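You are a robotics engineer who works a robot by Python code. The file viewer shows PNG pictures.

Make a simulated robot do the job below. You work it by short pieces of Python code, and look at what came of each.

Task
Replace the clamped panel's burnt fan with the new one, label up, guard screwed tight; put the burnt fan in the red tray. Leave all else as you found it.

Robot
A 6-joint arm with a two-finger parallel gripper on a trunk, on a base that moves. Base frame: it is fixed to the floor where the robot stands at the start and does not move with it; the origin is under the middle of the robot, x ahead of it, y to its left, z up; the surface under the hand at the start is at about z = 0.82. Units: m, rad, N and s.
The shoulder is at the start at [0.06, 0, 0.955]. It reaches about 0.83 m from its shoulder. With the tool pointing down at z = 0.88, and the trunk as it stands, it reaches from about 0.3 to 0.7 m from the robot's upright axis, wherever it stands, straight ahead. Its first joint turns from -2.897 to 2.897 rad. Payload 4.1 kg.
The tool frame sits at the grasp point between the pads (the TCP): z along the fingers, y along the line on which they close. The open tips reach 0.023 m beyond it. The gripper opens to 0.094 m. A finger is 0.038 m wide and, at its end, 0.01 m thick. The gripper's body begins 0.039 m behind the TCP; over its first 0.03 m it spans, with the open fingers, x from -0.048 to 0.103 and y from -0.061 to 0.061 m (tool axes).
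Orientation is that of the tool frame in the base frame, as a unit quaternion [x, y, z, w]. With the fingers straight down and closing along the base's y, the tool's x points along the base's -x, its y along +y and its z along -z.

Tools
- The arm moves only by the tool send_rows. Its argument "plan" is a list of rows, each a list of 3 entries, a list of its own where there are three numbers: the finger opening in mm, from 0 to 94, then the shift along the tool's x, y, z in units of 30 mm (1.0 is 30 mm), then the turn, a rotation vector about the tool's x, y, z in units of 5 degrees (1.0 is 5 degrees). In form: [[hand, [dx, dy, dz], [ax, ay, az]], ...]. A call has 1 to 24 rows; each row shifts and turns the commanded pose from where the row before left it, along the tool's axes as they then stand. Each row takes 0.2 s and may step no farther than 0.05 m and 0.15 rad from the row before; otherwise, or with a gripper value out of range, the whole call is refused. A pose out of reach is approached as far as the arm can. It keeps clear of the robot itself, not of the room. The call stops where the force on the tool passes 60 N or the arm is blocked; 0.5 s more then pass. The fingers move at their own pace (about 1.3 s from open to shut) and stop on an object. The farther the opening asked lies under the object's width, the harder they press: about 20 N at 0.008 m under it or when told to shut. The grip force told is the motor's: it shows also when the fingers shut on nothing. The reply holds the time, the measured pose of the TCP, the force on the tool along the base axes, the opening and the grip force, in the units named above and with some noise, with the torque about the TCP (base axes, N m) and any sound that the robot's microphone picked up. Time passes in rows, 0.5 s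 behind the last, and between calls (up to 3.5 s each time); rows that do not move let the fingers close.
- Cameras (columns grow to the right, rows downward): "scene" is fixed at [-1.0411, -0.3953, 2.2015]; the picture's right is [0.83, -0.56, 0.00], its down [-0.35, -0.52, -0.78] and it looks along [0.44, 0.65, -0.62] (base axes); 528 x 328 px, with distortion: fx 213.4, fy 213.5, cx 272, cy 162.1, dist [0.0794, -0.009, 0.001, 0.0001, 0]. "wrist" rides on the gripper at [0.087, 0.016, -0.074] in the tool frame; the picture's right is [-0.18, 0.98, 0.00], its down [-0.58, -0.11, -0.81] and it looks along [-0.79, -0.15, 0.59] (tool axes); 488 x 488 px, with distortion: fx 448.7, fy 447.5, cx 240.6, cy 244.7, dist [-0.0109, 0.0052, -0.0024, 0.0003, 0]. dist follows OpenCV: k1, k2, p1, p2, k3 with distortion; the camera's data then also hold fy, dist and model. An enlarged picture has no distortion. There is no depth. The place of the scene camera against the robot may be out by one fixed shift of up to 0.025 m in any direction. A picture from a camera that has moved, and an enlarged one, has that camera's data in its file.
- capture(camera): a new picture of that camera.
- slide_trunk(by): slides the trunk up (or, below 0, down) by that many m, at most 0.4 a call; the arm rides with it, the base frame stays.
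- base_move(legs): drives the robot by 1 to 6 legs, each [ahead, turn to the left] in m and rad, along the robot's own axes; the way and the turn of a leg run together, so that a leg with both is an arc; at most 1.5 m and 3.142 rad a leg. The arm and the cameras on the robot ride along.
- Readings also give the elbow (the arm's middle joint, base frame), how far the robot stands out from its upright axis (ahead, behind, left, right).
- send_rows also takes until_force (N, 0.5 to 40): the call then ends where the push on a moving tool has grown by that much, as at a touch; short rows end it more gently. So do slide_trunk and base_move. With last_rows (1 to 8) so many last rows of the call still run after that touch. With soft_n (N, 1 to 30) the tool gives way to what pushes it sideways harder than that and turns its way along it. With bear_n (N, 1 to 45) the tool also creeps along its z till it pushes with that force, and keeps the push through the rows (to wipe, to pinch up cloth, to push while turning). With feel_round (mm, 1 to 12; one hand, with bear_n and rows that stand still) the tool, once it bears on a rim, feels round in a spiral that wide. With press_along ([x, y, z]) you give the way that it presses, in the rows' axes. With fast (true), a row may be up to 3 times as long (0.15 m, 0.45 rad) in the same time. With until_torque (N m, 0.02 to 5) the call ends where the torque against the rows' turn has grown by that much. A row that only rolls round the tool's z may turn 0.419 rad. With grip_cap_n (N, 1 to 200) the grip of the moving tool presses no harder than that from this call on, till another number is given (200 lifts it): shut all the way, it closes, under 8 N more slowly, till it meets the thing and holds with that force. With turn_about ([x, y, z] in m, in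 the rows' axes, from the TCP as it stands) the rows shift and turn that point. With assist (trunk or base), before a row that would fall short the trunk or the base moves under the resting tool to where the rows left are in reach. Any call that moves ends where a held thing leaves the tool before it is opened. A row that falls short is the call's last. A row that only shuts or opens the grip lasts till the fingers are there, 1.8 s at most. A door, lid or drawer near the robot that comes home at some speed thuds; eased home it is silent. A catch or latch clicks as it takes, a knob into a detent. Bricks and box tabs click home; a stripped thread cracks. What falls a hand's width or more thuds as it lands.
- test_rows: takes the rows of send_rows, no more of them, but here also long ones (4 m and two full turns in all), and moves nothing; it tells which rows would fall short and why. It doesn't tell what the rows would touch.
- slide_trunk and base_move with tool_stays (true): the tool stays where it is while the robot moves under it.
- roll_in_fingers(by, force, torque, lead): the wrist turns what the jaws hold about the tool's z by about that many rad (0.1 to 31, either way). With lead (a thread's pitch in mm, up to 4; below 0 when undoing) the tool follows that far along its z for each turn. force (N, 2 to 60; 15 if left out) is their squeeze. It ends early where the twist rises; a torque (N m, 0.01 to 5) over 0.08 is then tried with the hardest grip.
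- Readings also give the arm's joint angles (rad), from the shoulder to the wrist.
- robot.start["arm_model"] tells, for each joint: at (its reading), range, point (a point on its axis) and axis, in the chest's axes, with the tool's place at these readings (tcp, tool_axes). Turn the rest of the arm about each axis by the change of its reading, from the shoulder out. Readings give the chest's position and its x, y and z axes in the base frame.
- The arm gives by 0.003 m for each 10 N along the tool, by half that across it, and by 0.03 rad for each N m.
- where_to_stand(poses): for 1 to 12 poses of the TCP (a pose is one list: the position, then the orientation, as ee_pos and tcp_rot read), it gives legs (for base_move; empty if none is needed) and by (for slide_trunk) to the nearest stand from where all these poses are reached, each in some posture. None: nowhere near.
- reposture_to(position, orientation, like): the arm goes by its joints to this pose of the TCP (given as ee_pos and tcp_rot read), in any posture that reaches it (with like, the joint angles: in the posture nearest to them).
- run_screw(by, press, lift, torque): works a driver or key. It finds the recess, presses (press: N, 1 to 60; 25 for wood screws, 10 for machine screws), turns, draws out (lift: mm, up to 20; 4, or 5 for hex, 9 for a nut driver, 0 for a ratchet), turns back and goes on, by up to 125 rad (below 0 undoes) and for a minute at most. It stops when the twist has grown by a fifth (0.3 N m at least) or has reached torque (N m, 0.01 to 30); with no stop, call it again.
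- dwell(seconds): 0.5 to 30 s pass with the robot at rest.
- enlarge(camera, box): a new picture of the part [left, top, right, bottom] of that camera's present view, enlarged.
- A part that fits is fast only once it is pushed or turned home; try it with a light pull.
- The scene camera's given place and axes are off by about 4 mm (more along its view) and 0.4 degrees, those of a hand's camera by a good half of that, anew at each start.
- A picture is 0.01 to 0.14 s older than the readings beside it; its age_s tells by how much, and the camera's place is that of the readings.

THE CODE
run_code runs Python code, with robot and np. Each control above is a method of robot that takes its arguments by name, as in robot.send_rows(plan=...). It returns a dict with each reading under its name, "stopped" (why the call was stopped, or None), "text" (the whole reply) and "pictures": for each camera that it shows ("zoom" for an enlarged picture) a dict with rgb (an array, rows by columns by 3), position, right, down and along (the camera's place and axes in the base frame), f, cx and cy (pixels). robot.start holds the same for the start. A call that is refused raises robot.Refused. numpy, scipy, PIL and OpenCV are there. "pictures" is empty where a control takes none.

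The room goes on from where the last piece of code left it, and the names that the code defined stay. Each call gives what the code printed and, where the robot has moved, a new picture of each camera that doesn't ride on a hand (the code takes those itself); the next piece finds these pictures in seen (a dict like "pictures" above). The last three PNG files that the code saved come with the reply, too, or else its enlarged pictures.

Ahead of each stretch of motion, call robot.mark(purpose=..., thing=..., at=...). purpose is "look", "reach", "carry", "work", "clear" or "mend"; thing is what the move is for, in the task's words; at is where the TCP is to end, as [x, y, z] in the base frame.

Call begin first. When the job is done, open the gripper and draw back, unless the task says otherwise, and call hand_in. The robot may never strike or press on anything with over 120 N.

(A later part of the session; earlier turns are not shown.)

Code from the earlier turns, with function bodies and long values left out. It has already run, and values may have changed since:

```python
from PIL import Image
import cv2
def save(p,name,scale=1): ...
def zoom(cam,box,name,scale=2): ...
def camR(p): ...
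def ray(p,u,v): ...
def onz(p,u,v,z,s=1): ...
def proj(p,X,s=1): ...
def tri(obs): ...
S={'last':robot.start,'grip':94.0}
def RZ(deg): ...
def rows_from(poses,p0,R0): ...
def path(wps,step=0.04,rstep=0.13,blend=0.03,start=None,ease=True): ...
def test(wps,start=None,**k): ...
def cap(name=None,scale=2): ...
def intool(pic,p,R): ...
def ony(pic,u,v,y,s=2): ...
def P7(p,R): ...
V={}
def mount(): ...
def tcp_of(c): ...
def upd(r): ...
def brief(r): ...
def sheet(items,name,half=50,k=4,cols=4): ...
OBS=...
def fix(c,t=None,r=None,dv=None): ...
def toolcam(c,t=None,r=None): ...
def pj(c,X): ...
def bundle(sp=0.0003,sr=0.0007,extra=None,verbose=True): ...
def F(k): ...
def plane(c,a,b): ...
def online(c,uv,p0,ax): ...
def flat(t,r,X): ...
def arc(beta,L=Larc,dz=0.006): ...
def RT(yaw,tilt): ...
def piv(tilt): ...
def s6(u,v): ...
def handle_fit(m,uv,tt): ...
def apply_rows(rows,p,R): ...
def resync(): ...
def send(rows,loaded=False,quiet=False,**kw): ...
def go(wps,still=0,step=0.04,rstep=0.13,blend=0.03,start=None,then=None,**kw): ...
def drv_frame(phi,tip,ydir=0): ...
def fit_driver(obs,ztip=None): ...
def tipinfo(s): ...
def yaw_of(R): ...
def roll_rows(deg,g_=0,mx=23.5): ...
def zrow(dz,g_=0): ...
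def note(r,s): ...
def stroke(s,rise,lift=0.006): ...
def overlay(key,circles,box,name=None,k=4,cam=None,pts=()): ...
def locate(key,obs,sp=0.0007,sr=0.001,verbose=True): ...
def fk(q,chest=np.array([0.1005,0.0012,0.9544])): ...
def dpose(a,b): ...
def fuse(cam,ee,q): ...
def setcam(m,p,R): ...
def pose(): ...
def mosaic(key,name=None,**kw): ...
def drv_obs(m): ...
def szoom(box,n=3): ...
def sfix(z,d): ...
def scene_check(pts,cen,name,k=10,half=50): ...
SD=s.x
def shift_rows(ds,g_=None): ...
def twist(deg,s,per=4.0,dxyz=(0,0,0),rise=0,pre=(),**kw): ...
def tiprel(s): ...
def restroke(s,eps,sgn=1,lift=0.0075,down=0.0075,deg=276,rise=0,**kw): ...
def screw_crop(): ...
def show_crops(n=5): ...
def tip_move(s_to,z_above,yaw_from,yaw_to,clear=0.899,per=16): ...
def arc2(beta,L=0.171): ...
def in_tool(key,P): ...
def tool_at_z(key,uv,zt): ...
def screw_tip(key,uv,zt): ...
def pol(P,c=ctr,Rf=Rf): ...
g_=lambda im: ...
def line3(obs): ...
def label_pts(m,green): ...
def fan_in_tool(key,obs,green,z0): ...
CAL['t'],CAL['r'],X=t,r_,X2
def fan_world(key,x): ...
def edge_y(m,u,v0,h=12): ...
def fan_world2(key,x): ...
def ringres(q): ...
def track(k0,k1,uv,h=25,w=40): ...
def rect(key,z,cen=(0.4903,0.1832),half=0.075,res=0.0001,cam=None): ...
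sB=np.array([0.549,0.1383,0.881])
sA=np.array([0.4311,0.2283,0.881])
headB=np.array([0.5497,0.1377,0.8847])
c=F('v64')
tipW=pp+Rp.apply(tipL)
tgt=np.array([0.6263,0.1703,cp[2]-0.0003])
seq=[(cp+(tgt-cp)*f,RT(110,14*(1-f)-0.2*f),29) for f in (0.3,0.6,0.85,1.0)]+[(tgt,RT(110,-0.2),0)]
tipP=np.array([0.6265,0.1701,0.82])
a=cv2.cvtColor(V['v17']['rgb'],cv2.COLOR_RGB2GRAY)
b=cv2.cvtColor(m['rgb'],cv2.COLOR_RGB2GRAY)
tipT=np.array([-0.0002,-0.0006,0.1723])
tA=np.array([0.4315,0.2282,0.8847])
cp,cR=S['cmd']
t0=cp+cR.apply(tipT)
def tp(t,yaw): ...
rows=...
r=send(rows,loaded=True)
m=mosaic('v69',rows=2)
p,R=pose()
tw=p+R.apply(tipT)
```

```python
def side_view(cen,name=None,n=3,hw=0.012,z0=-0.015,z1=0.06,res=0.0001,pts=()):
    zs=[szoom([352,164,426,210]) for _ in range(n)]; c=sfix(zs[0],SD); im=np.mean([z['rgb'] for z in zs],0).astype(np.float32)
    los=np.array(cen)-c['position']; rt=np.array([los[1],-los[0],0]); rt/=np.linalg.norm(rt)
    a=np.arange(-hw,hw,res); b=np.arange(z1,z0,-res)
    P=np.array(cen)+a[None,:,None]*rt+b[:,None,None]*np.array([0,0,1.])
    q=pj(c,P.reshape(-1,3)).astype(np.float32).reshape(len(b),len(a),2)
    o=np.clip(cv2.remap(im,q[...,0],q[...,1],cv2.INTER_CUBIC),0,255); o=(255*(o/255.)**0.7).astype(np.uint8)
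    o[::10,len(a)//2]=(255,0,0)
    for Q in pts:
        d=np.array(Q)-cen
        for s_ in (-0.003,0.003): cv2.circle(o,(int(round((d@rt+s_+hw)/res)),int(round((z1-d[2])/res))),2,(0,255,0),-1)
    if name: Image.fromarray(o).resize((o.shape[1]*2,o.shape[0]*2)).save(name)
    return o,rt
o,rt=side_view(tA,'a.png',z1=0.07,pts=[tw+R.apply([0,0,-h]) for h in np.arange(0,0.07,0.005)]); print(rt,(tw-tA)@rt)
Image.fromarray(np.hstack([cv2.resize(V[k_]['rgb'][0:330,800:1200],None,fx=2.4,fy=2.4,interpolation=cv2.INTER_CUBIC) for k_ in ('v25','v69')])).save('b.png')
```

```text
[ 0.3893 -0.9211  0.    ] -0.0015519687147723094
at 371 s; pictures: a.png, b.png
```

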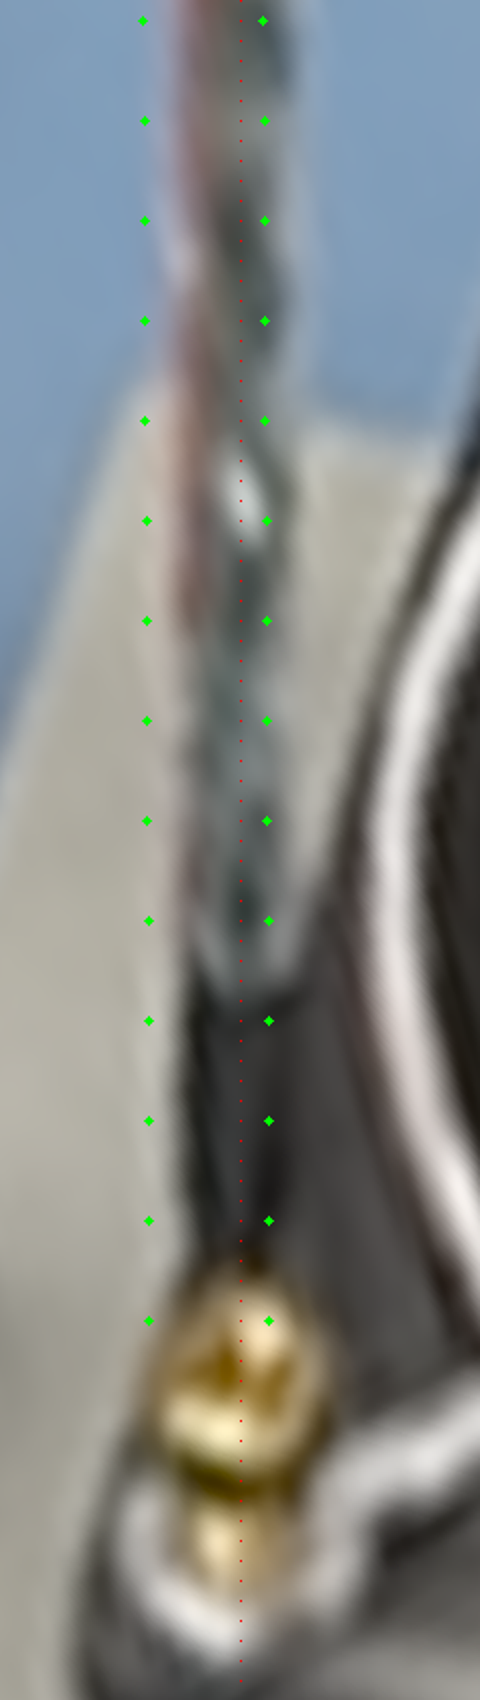

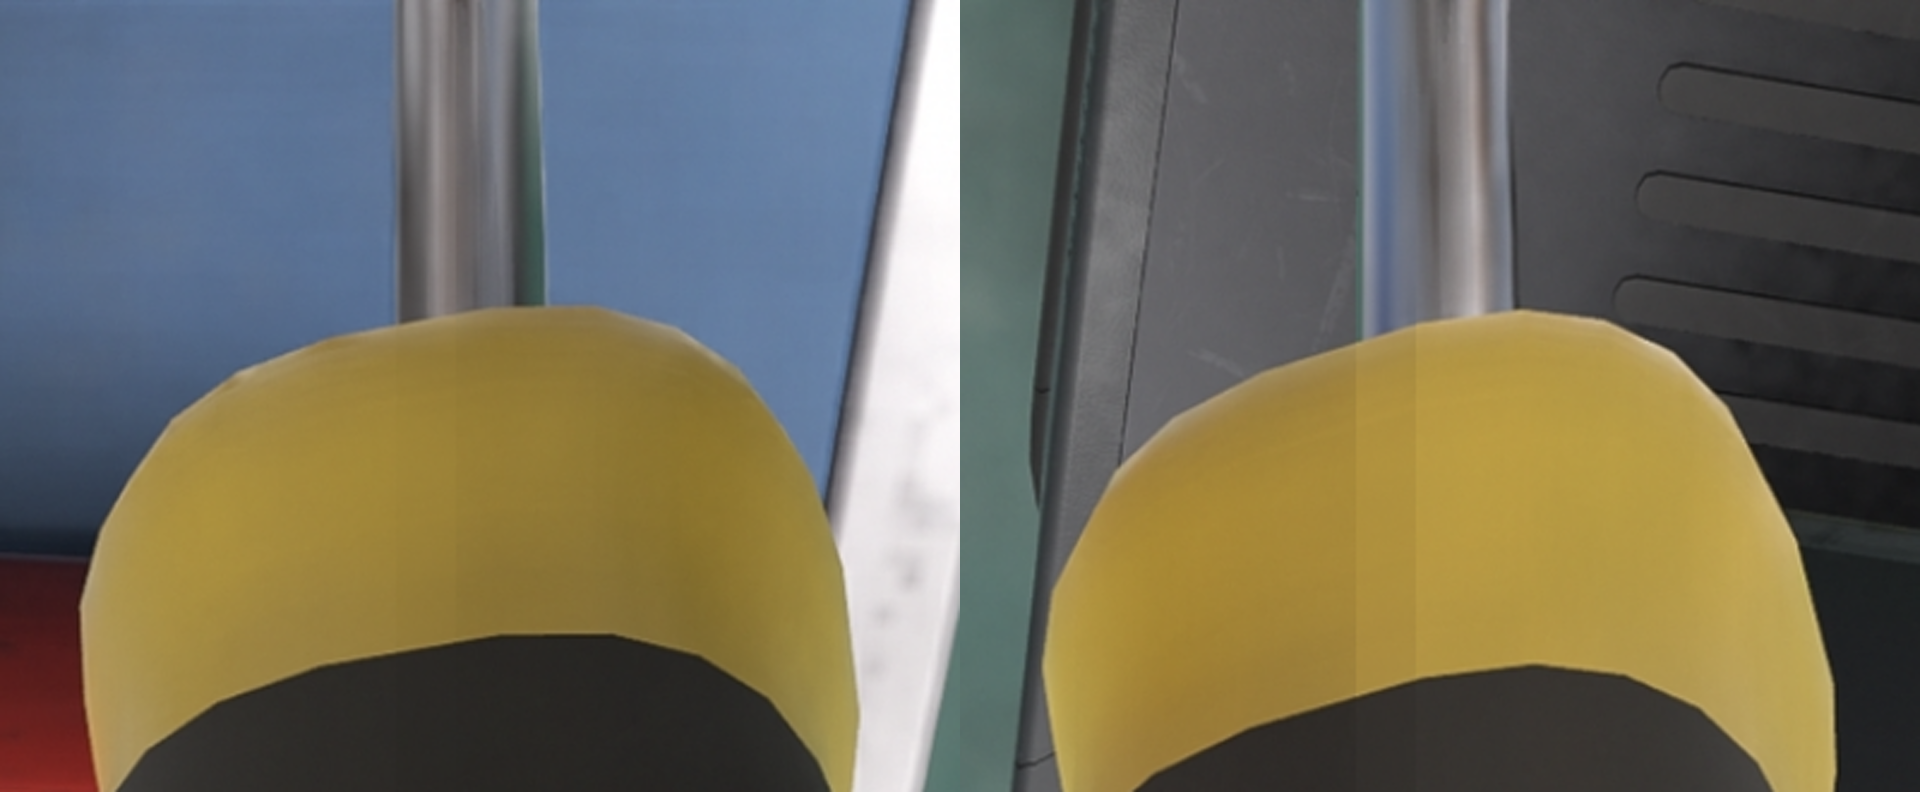

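```python
c0=S['cam']; print(c0['position'],c0['along'])
for i in range(3):
    c1=robot.capture(camera='wrist')['pictures']['wrist']; print(c1['position'],c1['along'])
print(S['cmd'][0],S['cmd'][1].apply([0,0,1]),pose()[0])
```

```text
[0.5199 0.2455 1.1354] [-0.7981 -0.1344 -0.5874]
[0.5199 0.2455 1.1354] [-0.7981 -0.1344 -0.5874]
[0.5199 0.2455 1.1354] [-0.7981 -0.1344 -0.5874]
[0.5199 0.2455 1.1354] [-0.7981 -0.1344 -0.5874]
[0.4319 0.2277 1.0598] [-0.  0. -1.] [0.4317 0.2302 1.061 ]
at 371 s; pictures: none, as the robot has not moved
```

```python
tipT=np.array([-0.0002,0.0002,0.1723]); epsA=np.array([0.0003,0.0005])
robot.mark(purpose='work',thing='guard screw',at=[float(tA[0]),float(tA[1]),float(0.877+tipT[2])])
r=send(shift_rows([[-0.0002,0.0009,-0.001],[0,0,-0.0012]],0),loaded=True,quiet=True,until_force=3); note(r,sA)
e=epsA-tiprel(sA)[:2]; print(e)
r=send(shift_rows([[e[0],e[1],-0.0005]]+[[0,0,-0.0012]]*6,0),loaded=True,quiet=True,until_force=4); note(r,sA)
m=mosaic('v70',rows=2); print(drv_obs(m))
p,R=pose(); tw=p+R.apply(tipT)
o,rt=side_view(tA,'a.png',n=2,z1=0.04,pts=[tw+R.apply([0,0,-h]) for h in np.arange(0,0.04,0.005)])
```

```text
t 371.8 tip [-0.1  0.2  5.1] ee z 4.9 cmd 4.3 yaw -160 F [-0.3, -0.2, -1.3] M [-0.03, 0.0, -0.02] 0.0325  []
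[0.0004 0.0003]
t 373.3 tip [-0.4 -0.5  1.5] ee z 2.6 cmd 1.5 yaw -160 F [-0.3, -0.9, 0.5] M [-0.1, 0.02, -0.03] 0.0325 stopped in row 5: the force on the tool changed by as much as was asked; the commanded pose now lies on the row's line, as far along as the tool got []
(143, 289, 907)
at 373 s; pictures: scene, a.png
```

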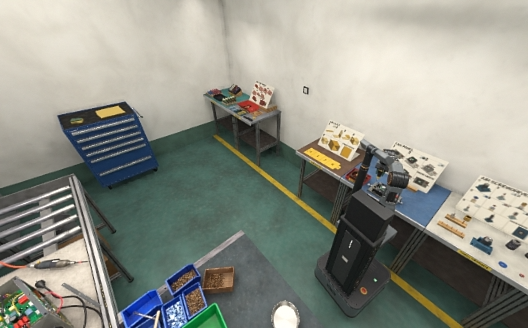

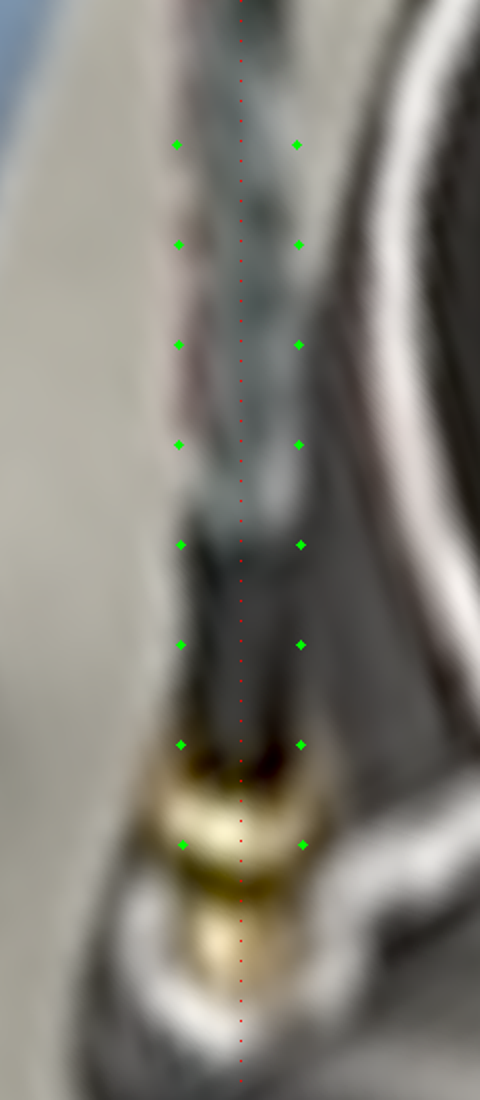

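```python
r=twist(-96,sA,per=12,dxyz=(0.0003,0.0003,-0.003),rise=-0.002,until_torque=0.25)
print(r['joint angles'][6])
if not r['stopped']:
    r=twist(-180,sA,per=18,rise=-0.0005,until_torque=0.25)
print(r['joint angles'][6])
m=mosaic('v71',rows=2); print(drv_obs(m))
p,R=pose(); tw=p+R.apply(tipT)
o,rt=side_view(tA,'a.png',n=2,z1=0.04,pts=[tw+R.apply([0,0,-h]) for h in np.arange(0,0.04,0.005)])
```

```text
t 375.3 tip [0.4 0.2 0.7] ee z 0.8 cmd -3.5 yaw 104 F [-0.3, 0.0, 5.5] M [-0.1, 0.07, 0.02] 0.0325  []
-1.103
t 377.8 tip [ 0.5  0.9 -0.1] ee z 0.2 cmd -4.0 yaw -76 F [0.3, -0.5, 4.6] M [-0.05, 0.01, 0.0] 0.0326  []
2.042
(149, 293, 902)
at 378 s; pictures: scene, a.png
```

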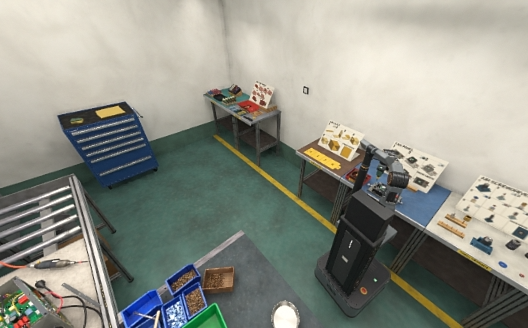

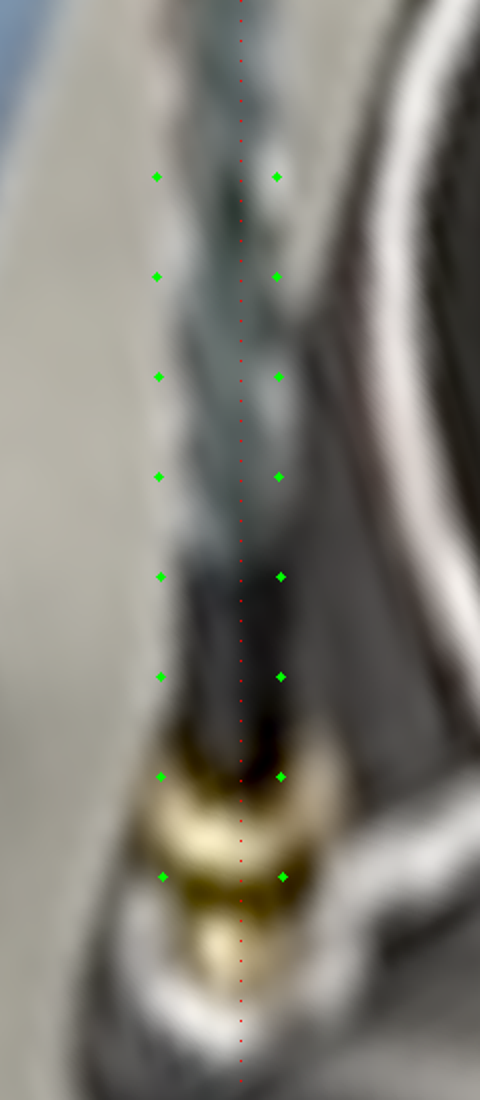

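```python
OB0=np.array([141,287,908.]); X0=0.0009
def retip(key='vt'):
    global tipT
    m=mosaic(key,rows=2); o=np.array(drv_obs(m),float); d=o-OB0
    A=np.array([[-11.9,-11.9*70,6.3],[-12.4,-12.4*47.4,7.7],[-12.3,12.3*17,15.2],[0,0,15.]])
    s=np.linalg.lstsq(A,np.r_[d,0],rcond=None)[0]; x=X0+(s[0]+s[1]*172)*1e-3
    tipT=np.array([x,tipT[1],tipT[2]]); print('   obs',o,'tip x %.1f'%(x*1e3),'slip %.2f'%s[2]); return o
retip(); epsA=np.array([0.0005,0.0001])
for i in range(2):
    r=restroke(sA,epsA,sgn=-1,lift=0.0085,down=0.0092,deg=276,rise=-0.0006,until_torque=0.2); retip()
    if r['stopped'] or tiprel(sA)[2]>0.001: break
p,R=pose(); tw=p+R.apply(tipT)
o,rt=side_view(tA,'a.png',n=2,z1=0.04,pts=[tw+R.apply([0,0,-h]) for h in np.arange(0,0.04,0.005)])
```

```text
obs [149. 293. 902.] tip x -1.2 slip -0.00
t 381.2 tip [1.6 0.6 6.7] ee z 6.0 cmd 4.5 yaw -160 F [0.8, -0.6, -0.6] M [0.04, -0.01, 0.0] 0.0326  []
t 385.8 tip [ 1.   0.4 -1. ] ee z -0.4 cmd -5.3 yaw -76 F [1.6, -1.2, 4.6] M [-0.15, -0.15, -0.01] 0.0326  []
   obs [151. 294. 902.] tip x -1.6 slip -0.00
t 389.2 tip [ 0.1 -0.2  5.5] ee z 4.9 cmd 3.2 yaw -160 F [0.1, -0.2, -0.5] M [0.01, -0.01, 0.0] 0.0326  []
t 393.8 tip [ 1.1  0.2 -1.1] ee z -1.3 cmd -6.6 yaw -76 F [0.4, 0.4, 4.5] M [-0.03, 0.06, 0.0] 0.0326  []
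   obs [153. 296. 903.] tip x -1.8 slip -0.00
at 394 s; pictures: scene, a.png
```

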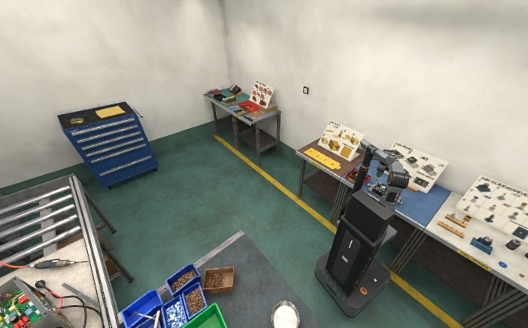

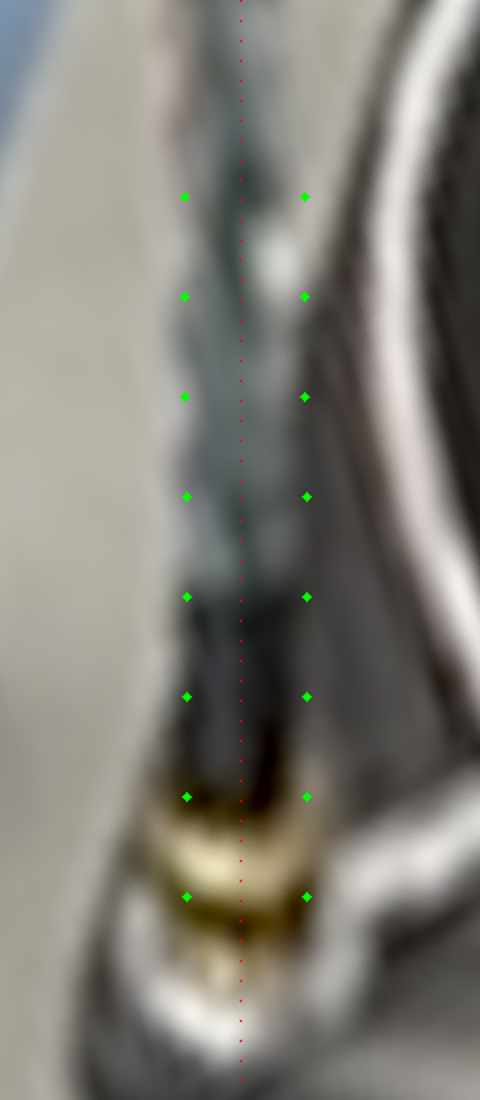

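```python
for i in range(2):
    r=restroke(sA,epsA,sgn=-1,lift=0.0085,down=0.0088,deg=276,rise=-0.0006,until_torque=0.2); retip()
    if r['stopped'] or tiprel(sA)[2]>0.0: break
p,R=pose(); tw=p+R.apply(tipT)
o,rt=side_view(tA,'a.png',n=2,z1=0.04,pts=[tw+R.apply([0,0,-h]) for h in np.arange(0,0.04,0.005)])
z=robot.enlarge(camera='scene',box=[378,143,458,196])['pictures']['zoom']; Image.fromarray(z['rgb']).resize((z['rgb'].shape[1]*3,z['rgb'].shape[0]*3),Image.BICUBIC).save('b.png')
```

```text
t 397.1 tip [0.2 0.  4.2] ee z 4.2 cmd 1.9 yaw -160 F [-0.2, -0.2, -2.0] M [0.0, 0.0, -0.02] 0.0326  []
t 401.7 tip [ 0.1  0.4 -2. ] ee z -2.1 cmd -7.5 yaw -76 F [0.4, -0.3, 4.6] M [-0.01, -0.03, 0.0] 0.0324  []
   obs [156. 298. 902.] tip x -2.5 slip -0.00
t 405.0 tip [ 1.1 -0.8  4. ] ee z 4.1 cmd 1.0 yaw -160 F [-0.4, -0.1, -1.3] M [-0.02, 0.0, -0.03] 0.0324  []
t 409.6 tip [ 0.4  0.3 -2.6] ee z -1.7 cmd -8.4 yaw -76 F [0.7, -0.2, 2.1] M [0.0, -0.04, 0.01] 0.0324  []
   obs [160. 300. 901.] tip x -3.2 slip -0.00
at 410 s; pictures: scene, a.png, b.png
```

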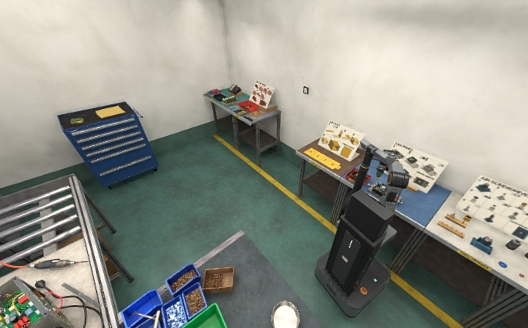

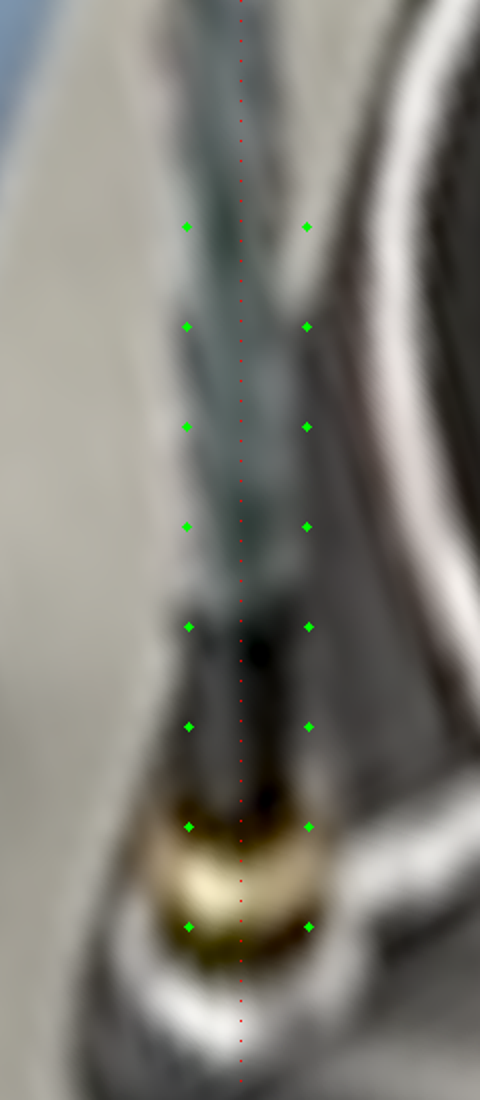

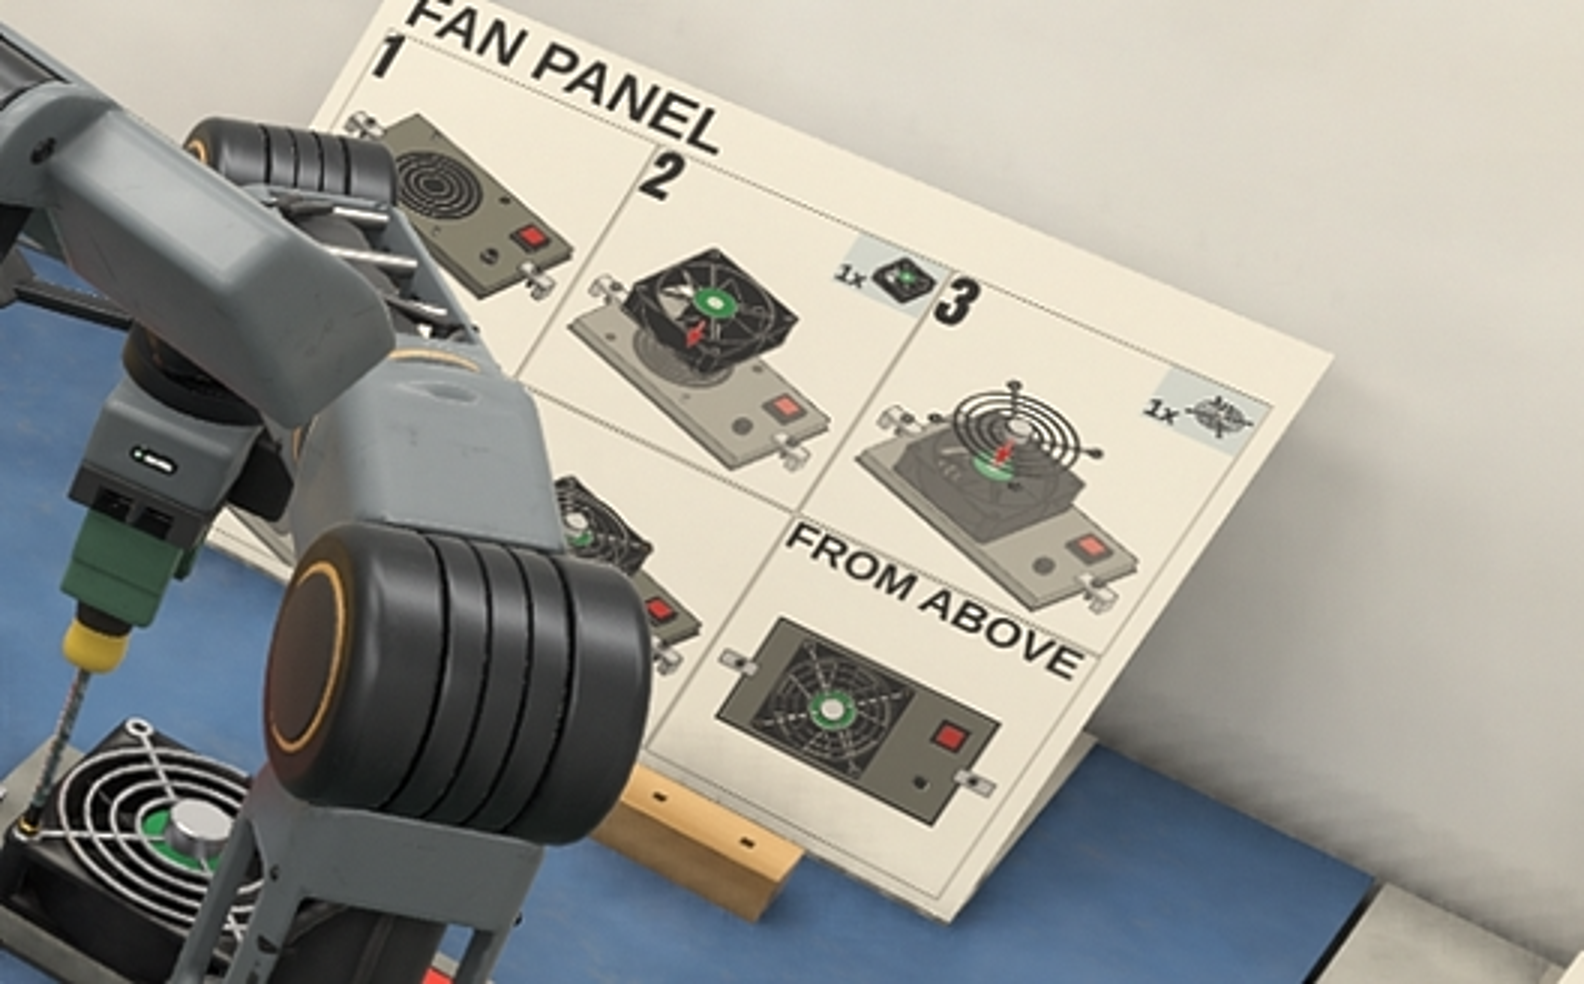

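```python
X0=0.0019; retip(); epsA=np.array([0.0001,0.0008])
r=restroke(sA,epsA,sgn=-1,lift=0.008,down=0.0108,deg=276,rise=-0.0006,until_torque=0.15); retip()
p,R=pose(); tw=p+R.apply(tipT)
o,rt=side_view(tA,'a.png',n=2,z1=0.04,pts=[tw+R.apply([0,0,-h]) for h in np.arange(0,0.04,0.005)])
```

```text
obs [160. 300. 901.] tip x -2.2 slip -0.00
t 413.1 tip [-0.5 -0.8  4.3] ee z 4.3 cmd -0.4 yaw -160 F [-0.3, -1.1, -0.3] M [-0.02, 0.02, -0.01] 0.0324  []
t 417.7 tip [ 1.4  1.1 -3.3] ee z -3.7 cmd -11.8 yaw -76 F [0.6, 0.3, 8.8] M [-0.07, -0.11, 0.02] 0.0324  []
   obs [164. 304. 903.] tip x -2.8 slip -0.00
at 418 s; pictures: scene, a.png
```

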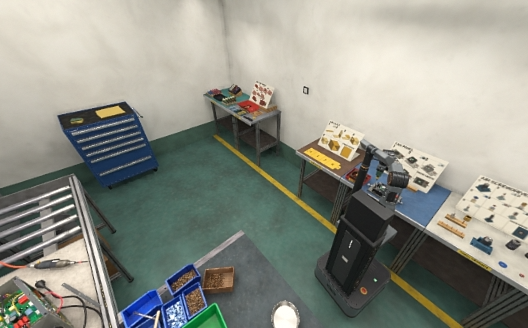

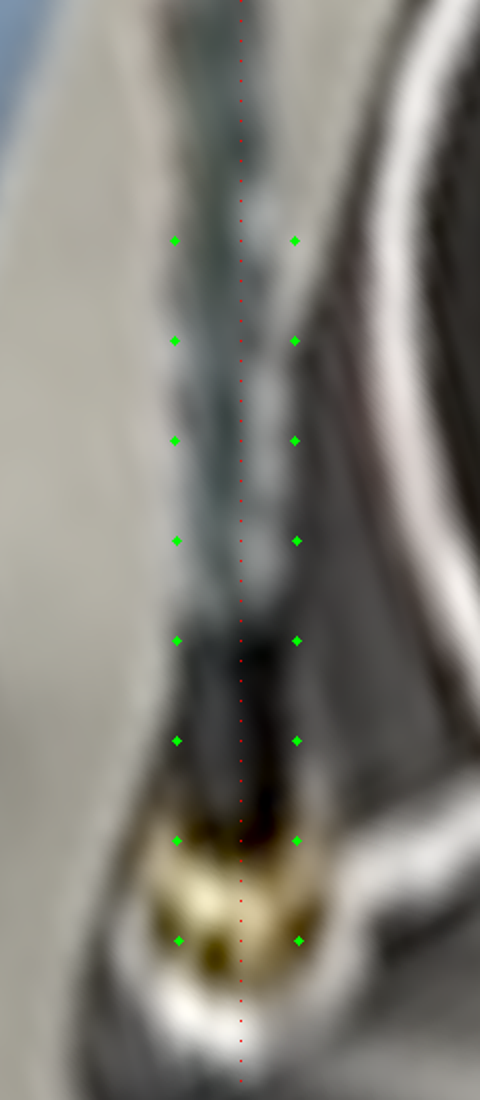

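```python
r=twist(276,sA,per=21,pre=[(0,0,0.0105)],fast=True)
e=np.array([0.0003,0.0006])-tiprel(sA)[:2]
r=twist(-120,sA,per=6,pre=[(e[0],e[1],-0.001),(0,0,-0.0025),(0,0,-0.004),(0,0,-0.0042)],rise=-0.0003,until_torque=0.12); retip()
if not r['stopped']:
    r=twist(-140,sA,per=6,rise=-0.0003,until_torque=0.12); retip()
print(r['text'])
p,R=pose(); tw=p+R.apply(tipT)
o,rt=side_view(tA,'a.png',n=2,z1=0.04,pts=[tw+R.apply([0,0,-h]) for h in np.arange(0,0.04,0.005)])
```

```text
t 421.2 tip [-0.2 -0.2  3.2] ee z 3.4 cmd -1.3 yaw -160 F [0.1, 0.1, -0.7] M [0.0, -0.01, 0.0] 0.0324  []
t 426.6 tip [ 0.7  1.5 -4.5] ee z -4.7 cmd -13.3 yaw 80 F [-0.4, -0.7, 9.3] M [-0.02, 0.0, 0.02] 0.0318  []
   obs [162. 303. 917.] tip x -0.9 slip 0.01
t 430.2 tip [ 0.3  0.2 -4.2] ee z -4.8 cmd -13.5 yaw -2 F [0.2, 1.1, 0.4] M [0.02, -0.01, 0.01] 0.0318 stopped in row 15: the torque grew by the amount asked; the commanded pose is now the measured one []
   obs [159. 303. 918.] tip x -0.4 slip 0.00
clock: 430.2
ee_pos: [0.4307, 0.2294, 1.0485]
tcp_rot: [0.021, 1.0, -0.003, 0.002]
force: [0.2, 1.1, 0.4]
moment: [0.02, -0.01, 0.01]
grip_width: 0.0318
gripper_force: 17.6
joint angles: [-0.709, -0.059, 0.0, 1.864, -0.007, 1.339, 0.75]
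elbow: [0.175, 0.0124, 1.268]
joints allow a turn about the tool's z of: [2.269, -3.665]
trunk travel left (down, up): [-0.385, 0.205]
robot x, y, heading: [0.1013, 0.0034, -0.001]
stands out: [0.381, 0.255, 0.283, 0.268]
chest position: [0.1003, -0.0006, 0.9556]
chest axes: [[1.0, 0.0001, 0.0001], [-0.0001, 1.0, 0.0], [-0.0001, 0.0, 1.0]]
stopped in row 15: the torque grew by the amount asked; the commanded pose is now the measured one
at 430 s; pictures: scene, a.png
```

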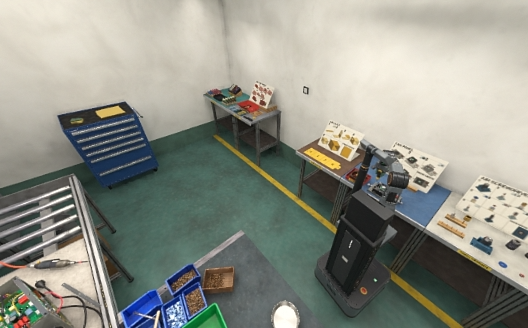

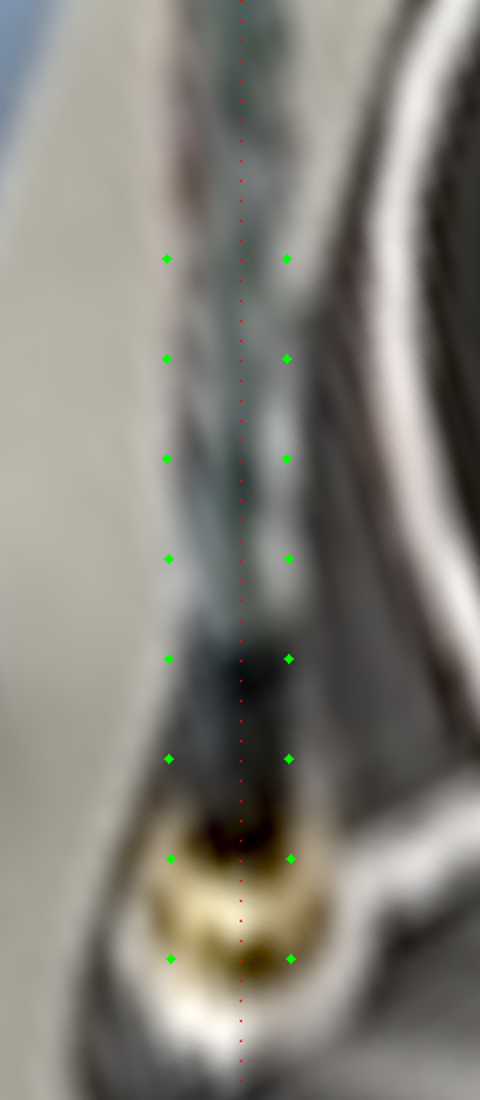

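```python
resync(); q0=S['last']['joint angles'][6]
r=twist(-4,sA,per=2,pre=[(0,0,-0.003),(0,0,-0.0025)],until_torque=0.3); print(np.degrees(r['joint angles'][6]-q0))
if not r['stopped']:
    r=twist(-44,sA,per=2,rise=-0.0002,until_torque=max(0.05,0.32-abs(r['moment'][2]))); print(np.degrees(r['joint angles'][6]-q0))
retip('v72')
Image.fromarray(np.hstack([V[k_]['rgb'][:976,500:1450] for k_ in ('v69','v72')])).save('a.png')
```

```text
t 431.3 tip [ 0.2  0.8 -4.6] ee z -4.8 cmd -9.8 yaw -6 F [-1.0, 0.3, 15.1] M [0.03, 0.14, 0.14] 0.0318  []
3.4377467707849423
t 436.6 tip [-0.3  0.9 -5. ] ee z -5.1 cmd -9.9 yaw -31 F [-0.8, -0.7, 0.6] M [-0.02, 0.03, 0.01] 0.0318 stopped in row 14: the torque grew by the amount asked; the commanded pose is now the measured one []
29.10625599264582
   obs [158. 303. 919.] tip x -0.2 slip -0.00
at 437 s; pictures: scene, a.png
```

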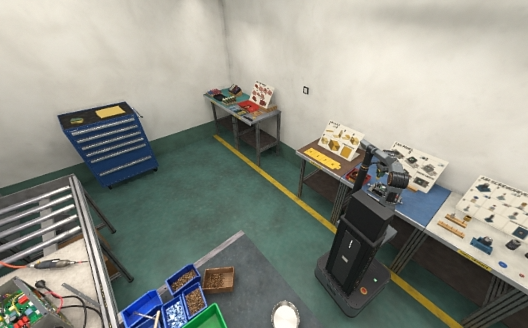

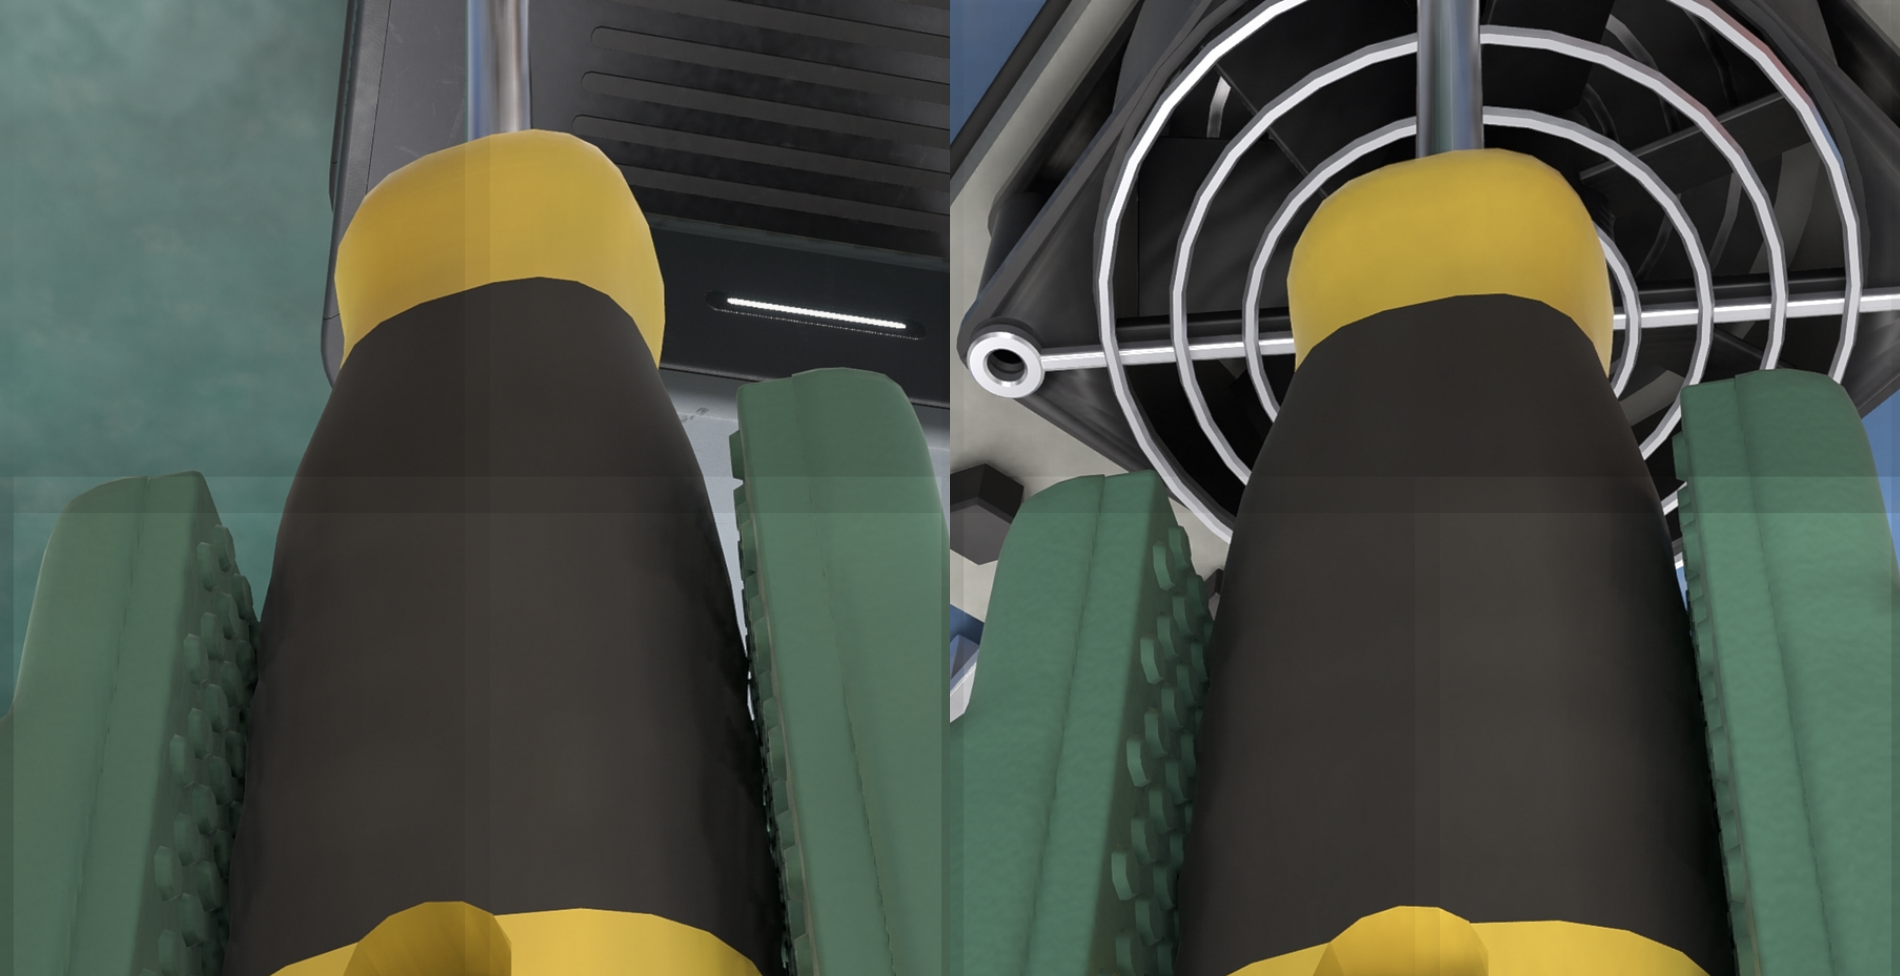

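```python
resync(); q0=S['last']['joint angles'][6]
r=twist(-27,sA,per=3,pre=[(0,0,-0.003),(0,0,-0.003)],rise=-0.0001,until_torque=0.56); print(np.degrees(r['joint angles'][6]-q0))
print(r['text']); retip('v73')
p,R=pose(); tw=p+R.apply(tipT)
o,rt=side_view(tA,'a.png',n=2,z1=0.04,pts=[tw+R.apply([0,0,-h]) for h in np.arange(0,0.04,0.005)])
```

```text
t 440.7 tip [ 0.6  1.5 -4.9] ee z -5.3 cmd -11.1 yaw -57 F [0.1, -0.1, 11.6] M [0.01, -0.04, 0.55] 0.0318  []
26.126875457965536
clock: 440.7
ee_pos: [0.4297, 0.2311, 1.048]
tcp_rot: [0.48, 0.877, 0.001, 0.003]
force: [0.1, -0.1, 11.6]
moment: [0.01, -0.04, 0.55]
grip_width: 0.0318
gripper_force: 17.8
joint angles: [-0.71, -0.058, 0.0, 1.864, -0.007, 1.333, 1.714]
elbow: [0.1716, 0.0115, 1.2686]
joints allow a turn about the tool's z of: [1.222, -4.712]
trunk travel left (down, up): [-0.385, 0.205]
robot x, y, heading: [0.1013, 0.0034, -0.001]
stands out: [0.384, 0.255, 0.341, 0.268]
chest position: [0.1, -0.0007, 0.9558]
chest axes: [[1.0, 0.0001, 0.0004], [-0.0001, 1.0, 0.0001], [-0.0004, -0.0001, 1.0]]
   obs [160. 304. 919.] tip x -0.5 slip 0.00
at 441 s; pictures: scene, a.png
```

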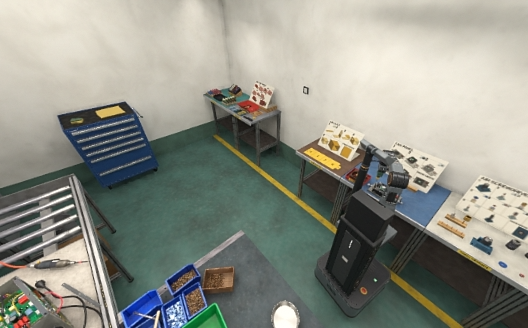

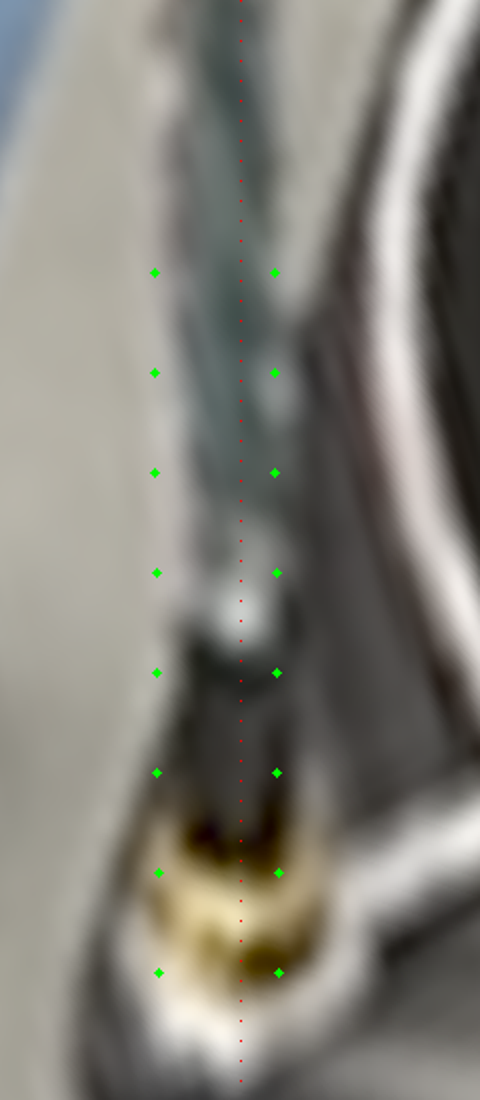

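```python
X0=0.0015; tipT=np.array([-0.0009,0.0002,0.1723]); tB=sB+[0.0008,-0.0003,0]
robot.mark(purpose='carry',thing='screwdriver',at=[float(tB[0]),float(tB[1]),float(0.887+tipT[2])])
r=tip_move(tB,0.0062,yaw_of(S['cmd'][1]),179,clear=0.902); note(r,sB); print(r['joint angles'])
retip('v74')
Image.fromarray(V['v74']['rgb']).save('a.png')
```

```text
t 444.4 tip [ 1.3 -0.5  6.8] ee z 7.2 cmd 6.2 yaw 179 F [0.6, 0.8, -0.7] M [0.03, -0.03, -0.02] 0.032  []
[-0.344, 0.129, 0.0, 1.618, -0.005, 1.393, -2.78]
   obs [152. 296. 912.] tip x -0.1 slip 0.00
at 444 s; pictures: scene, a.png
```

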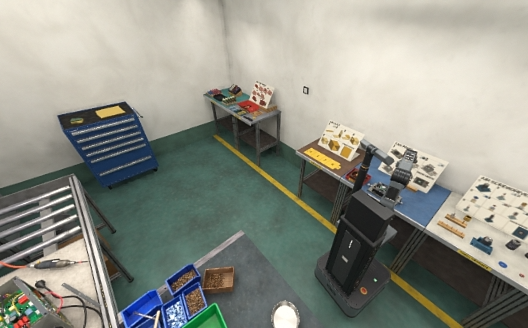

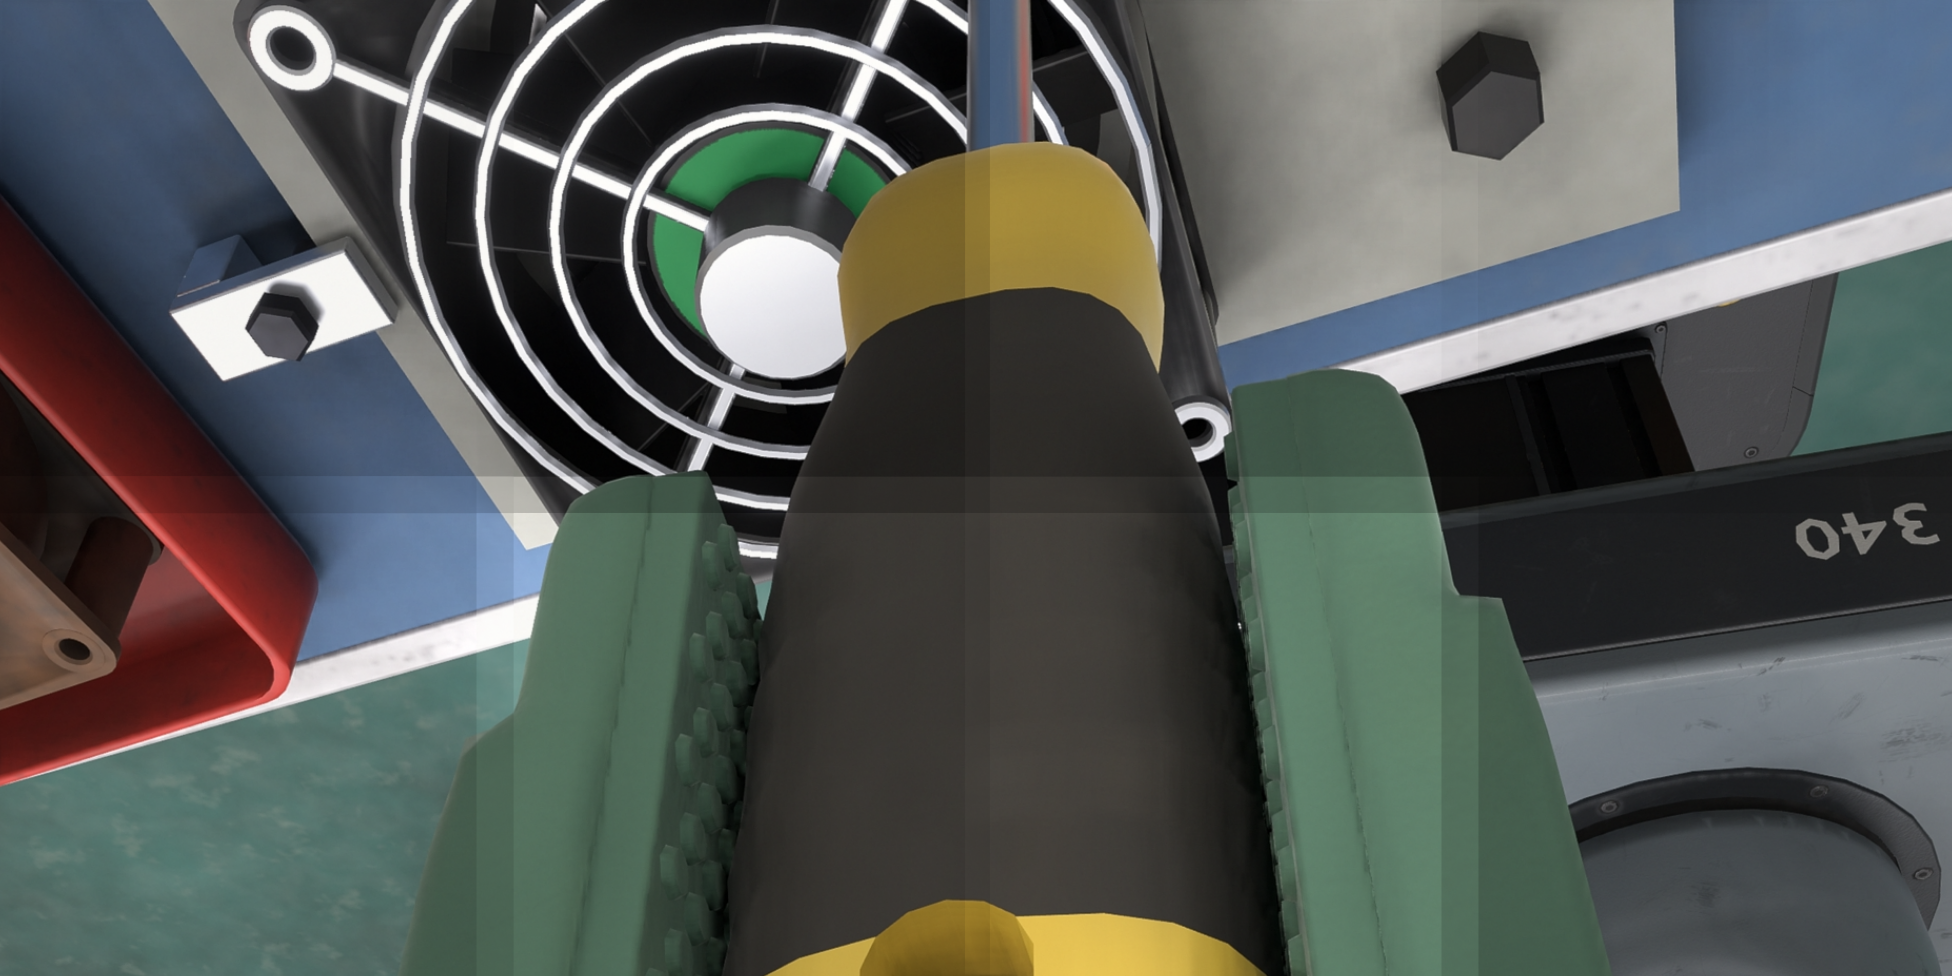

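```python
c=F('v74'); print([(n,pj(c,X[n]).round(1)) for n in ('c1','c2','eFL','eNR')])
epsB=np.array([0.0007,-0.0002]); tipT[0]=-0.0003
robot.mark(purpose='work',thing='guard screw',at=[float(tB[0]),float(tB[1]),float(0.877+tipT[2])])
e=epsB-tiprel(sB)[:2]; print(e)
r=send(shift_rows([[e[0]*0.7,e[1]*0.7,-0.0008],[0,0,-0.001]],0),loaded=True,quiet=True,until_force=3); note(r,sB)
e=epsB-tiprel(sB)[:2]; print(e)
r=send(shift_rows([[e[0]*0.7,e[1]*0.7,-0.0005]]+[[0,0,-0.0012]]*6,0),loaded=True,quiet=True,until_force=4); note(r,sB)
retip()
```

```text
[('c1', array([343.6, 249. ])), ('c2', array([166.5, 308.2])), ('eFL', array([288.7,  43.1])), ('eNR', array([1192.8,  431.6]))]
[-0.0012  0.0003]
t 445.1 tip [ 2.1 -0.9  5. ] ee z 4.3 cmd 4.4 yaw 179 F [-0.2, -0.2, -0.6] M [-0.01, 0.01, -0.01] 0.032  []
[-0.0014  0.0007]
t 446.9 tip [ 0.5 -0.2  0.8] ee z 1.0 cmd 0.8 yaw 179 F [-0.7, -0.3, -1.1] M [0.02, 0.01, 0.02] 0.032 stopped in row 7: the force on the tool changed by as much as was asked; the commanded pose now lies on the row's line, as far along as the tool got []
   obs [153. 297. 912.] tip x -0.3 slip 0.00
at 447 s; pictures: scene, 1436_zoom.png, 1437_zoom.png, 1438_zoom.png
```

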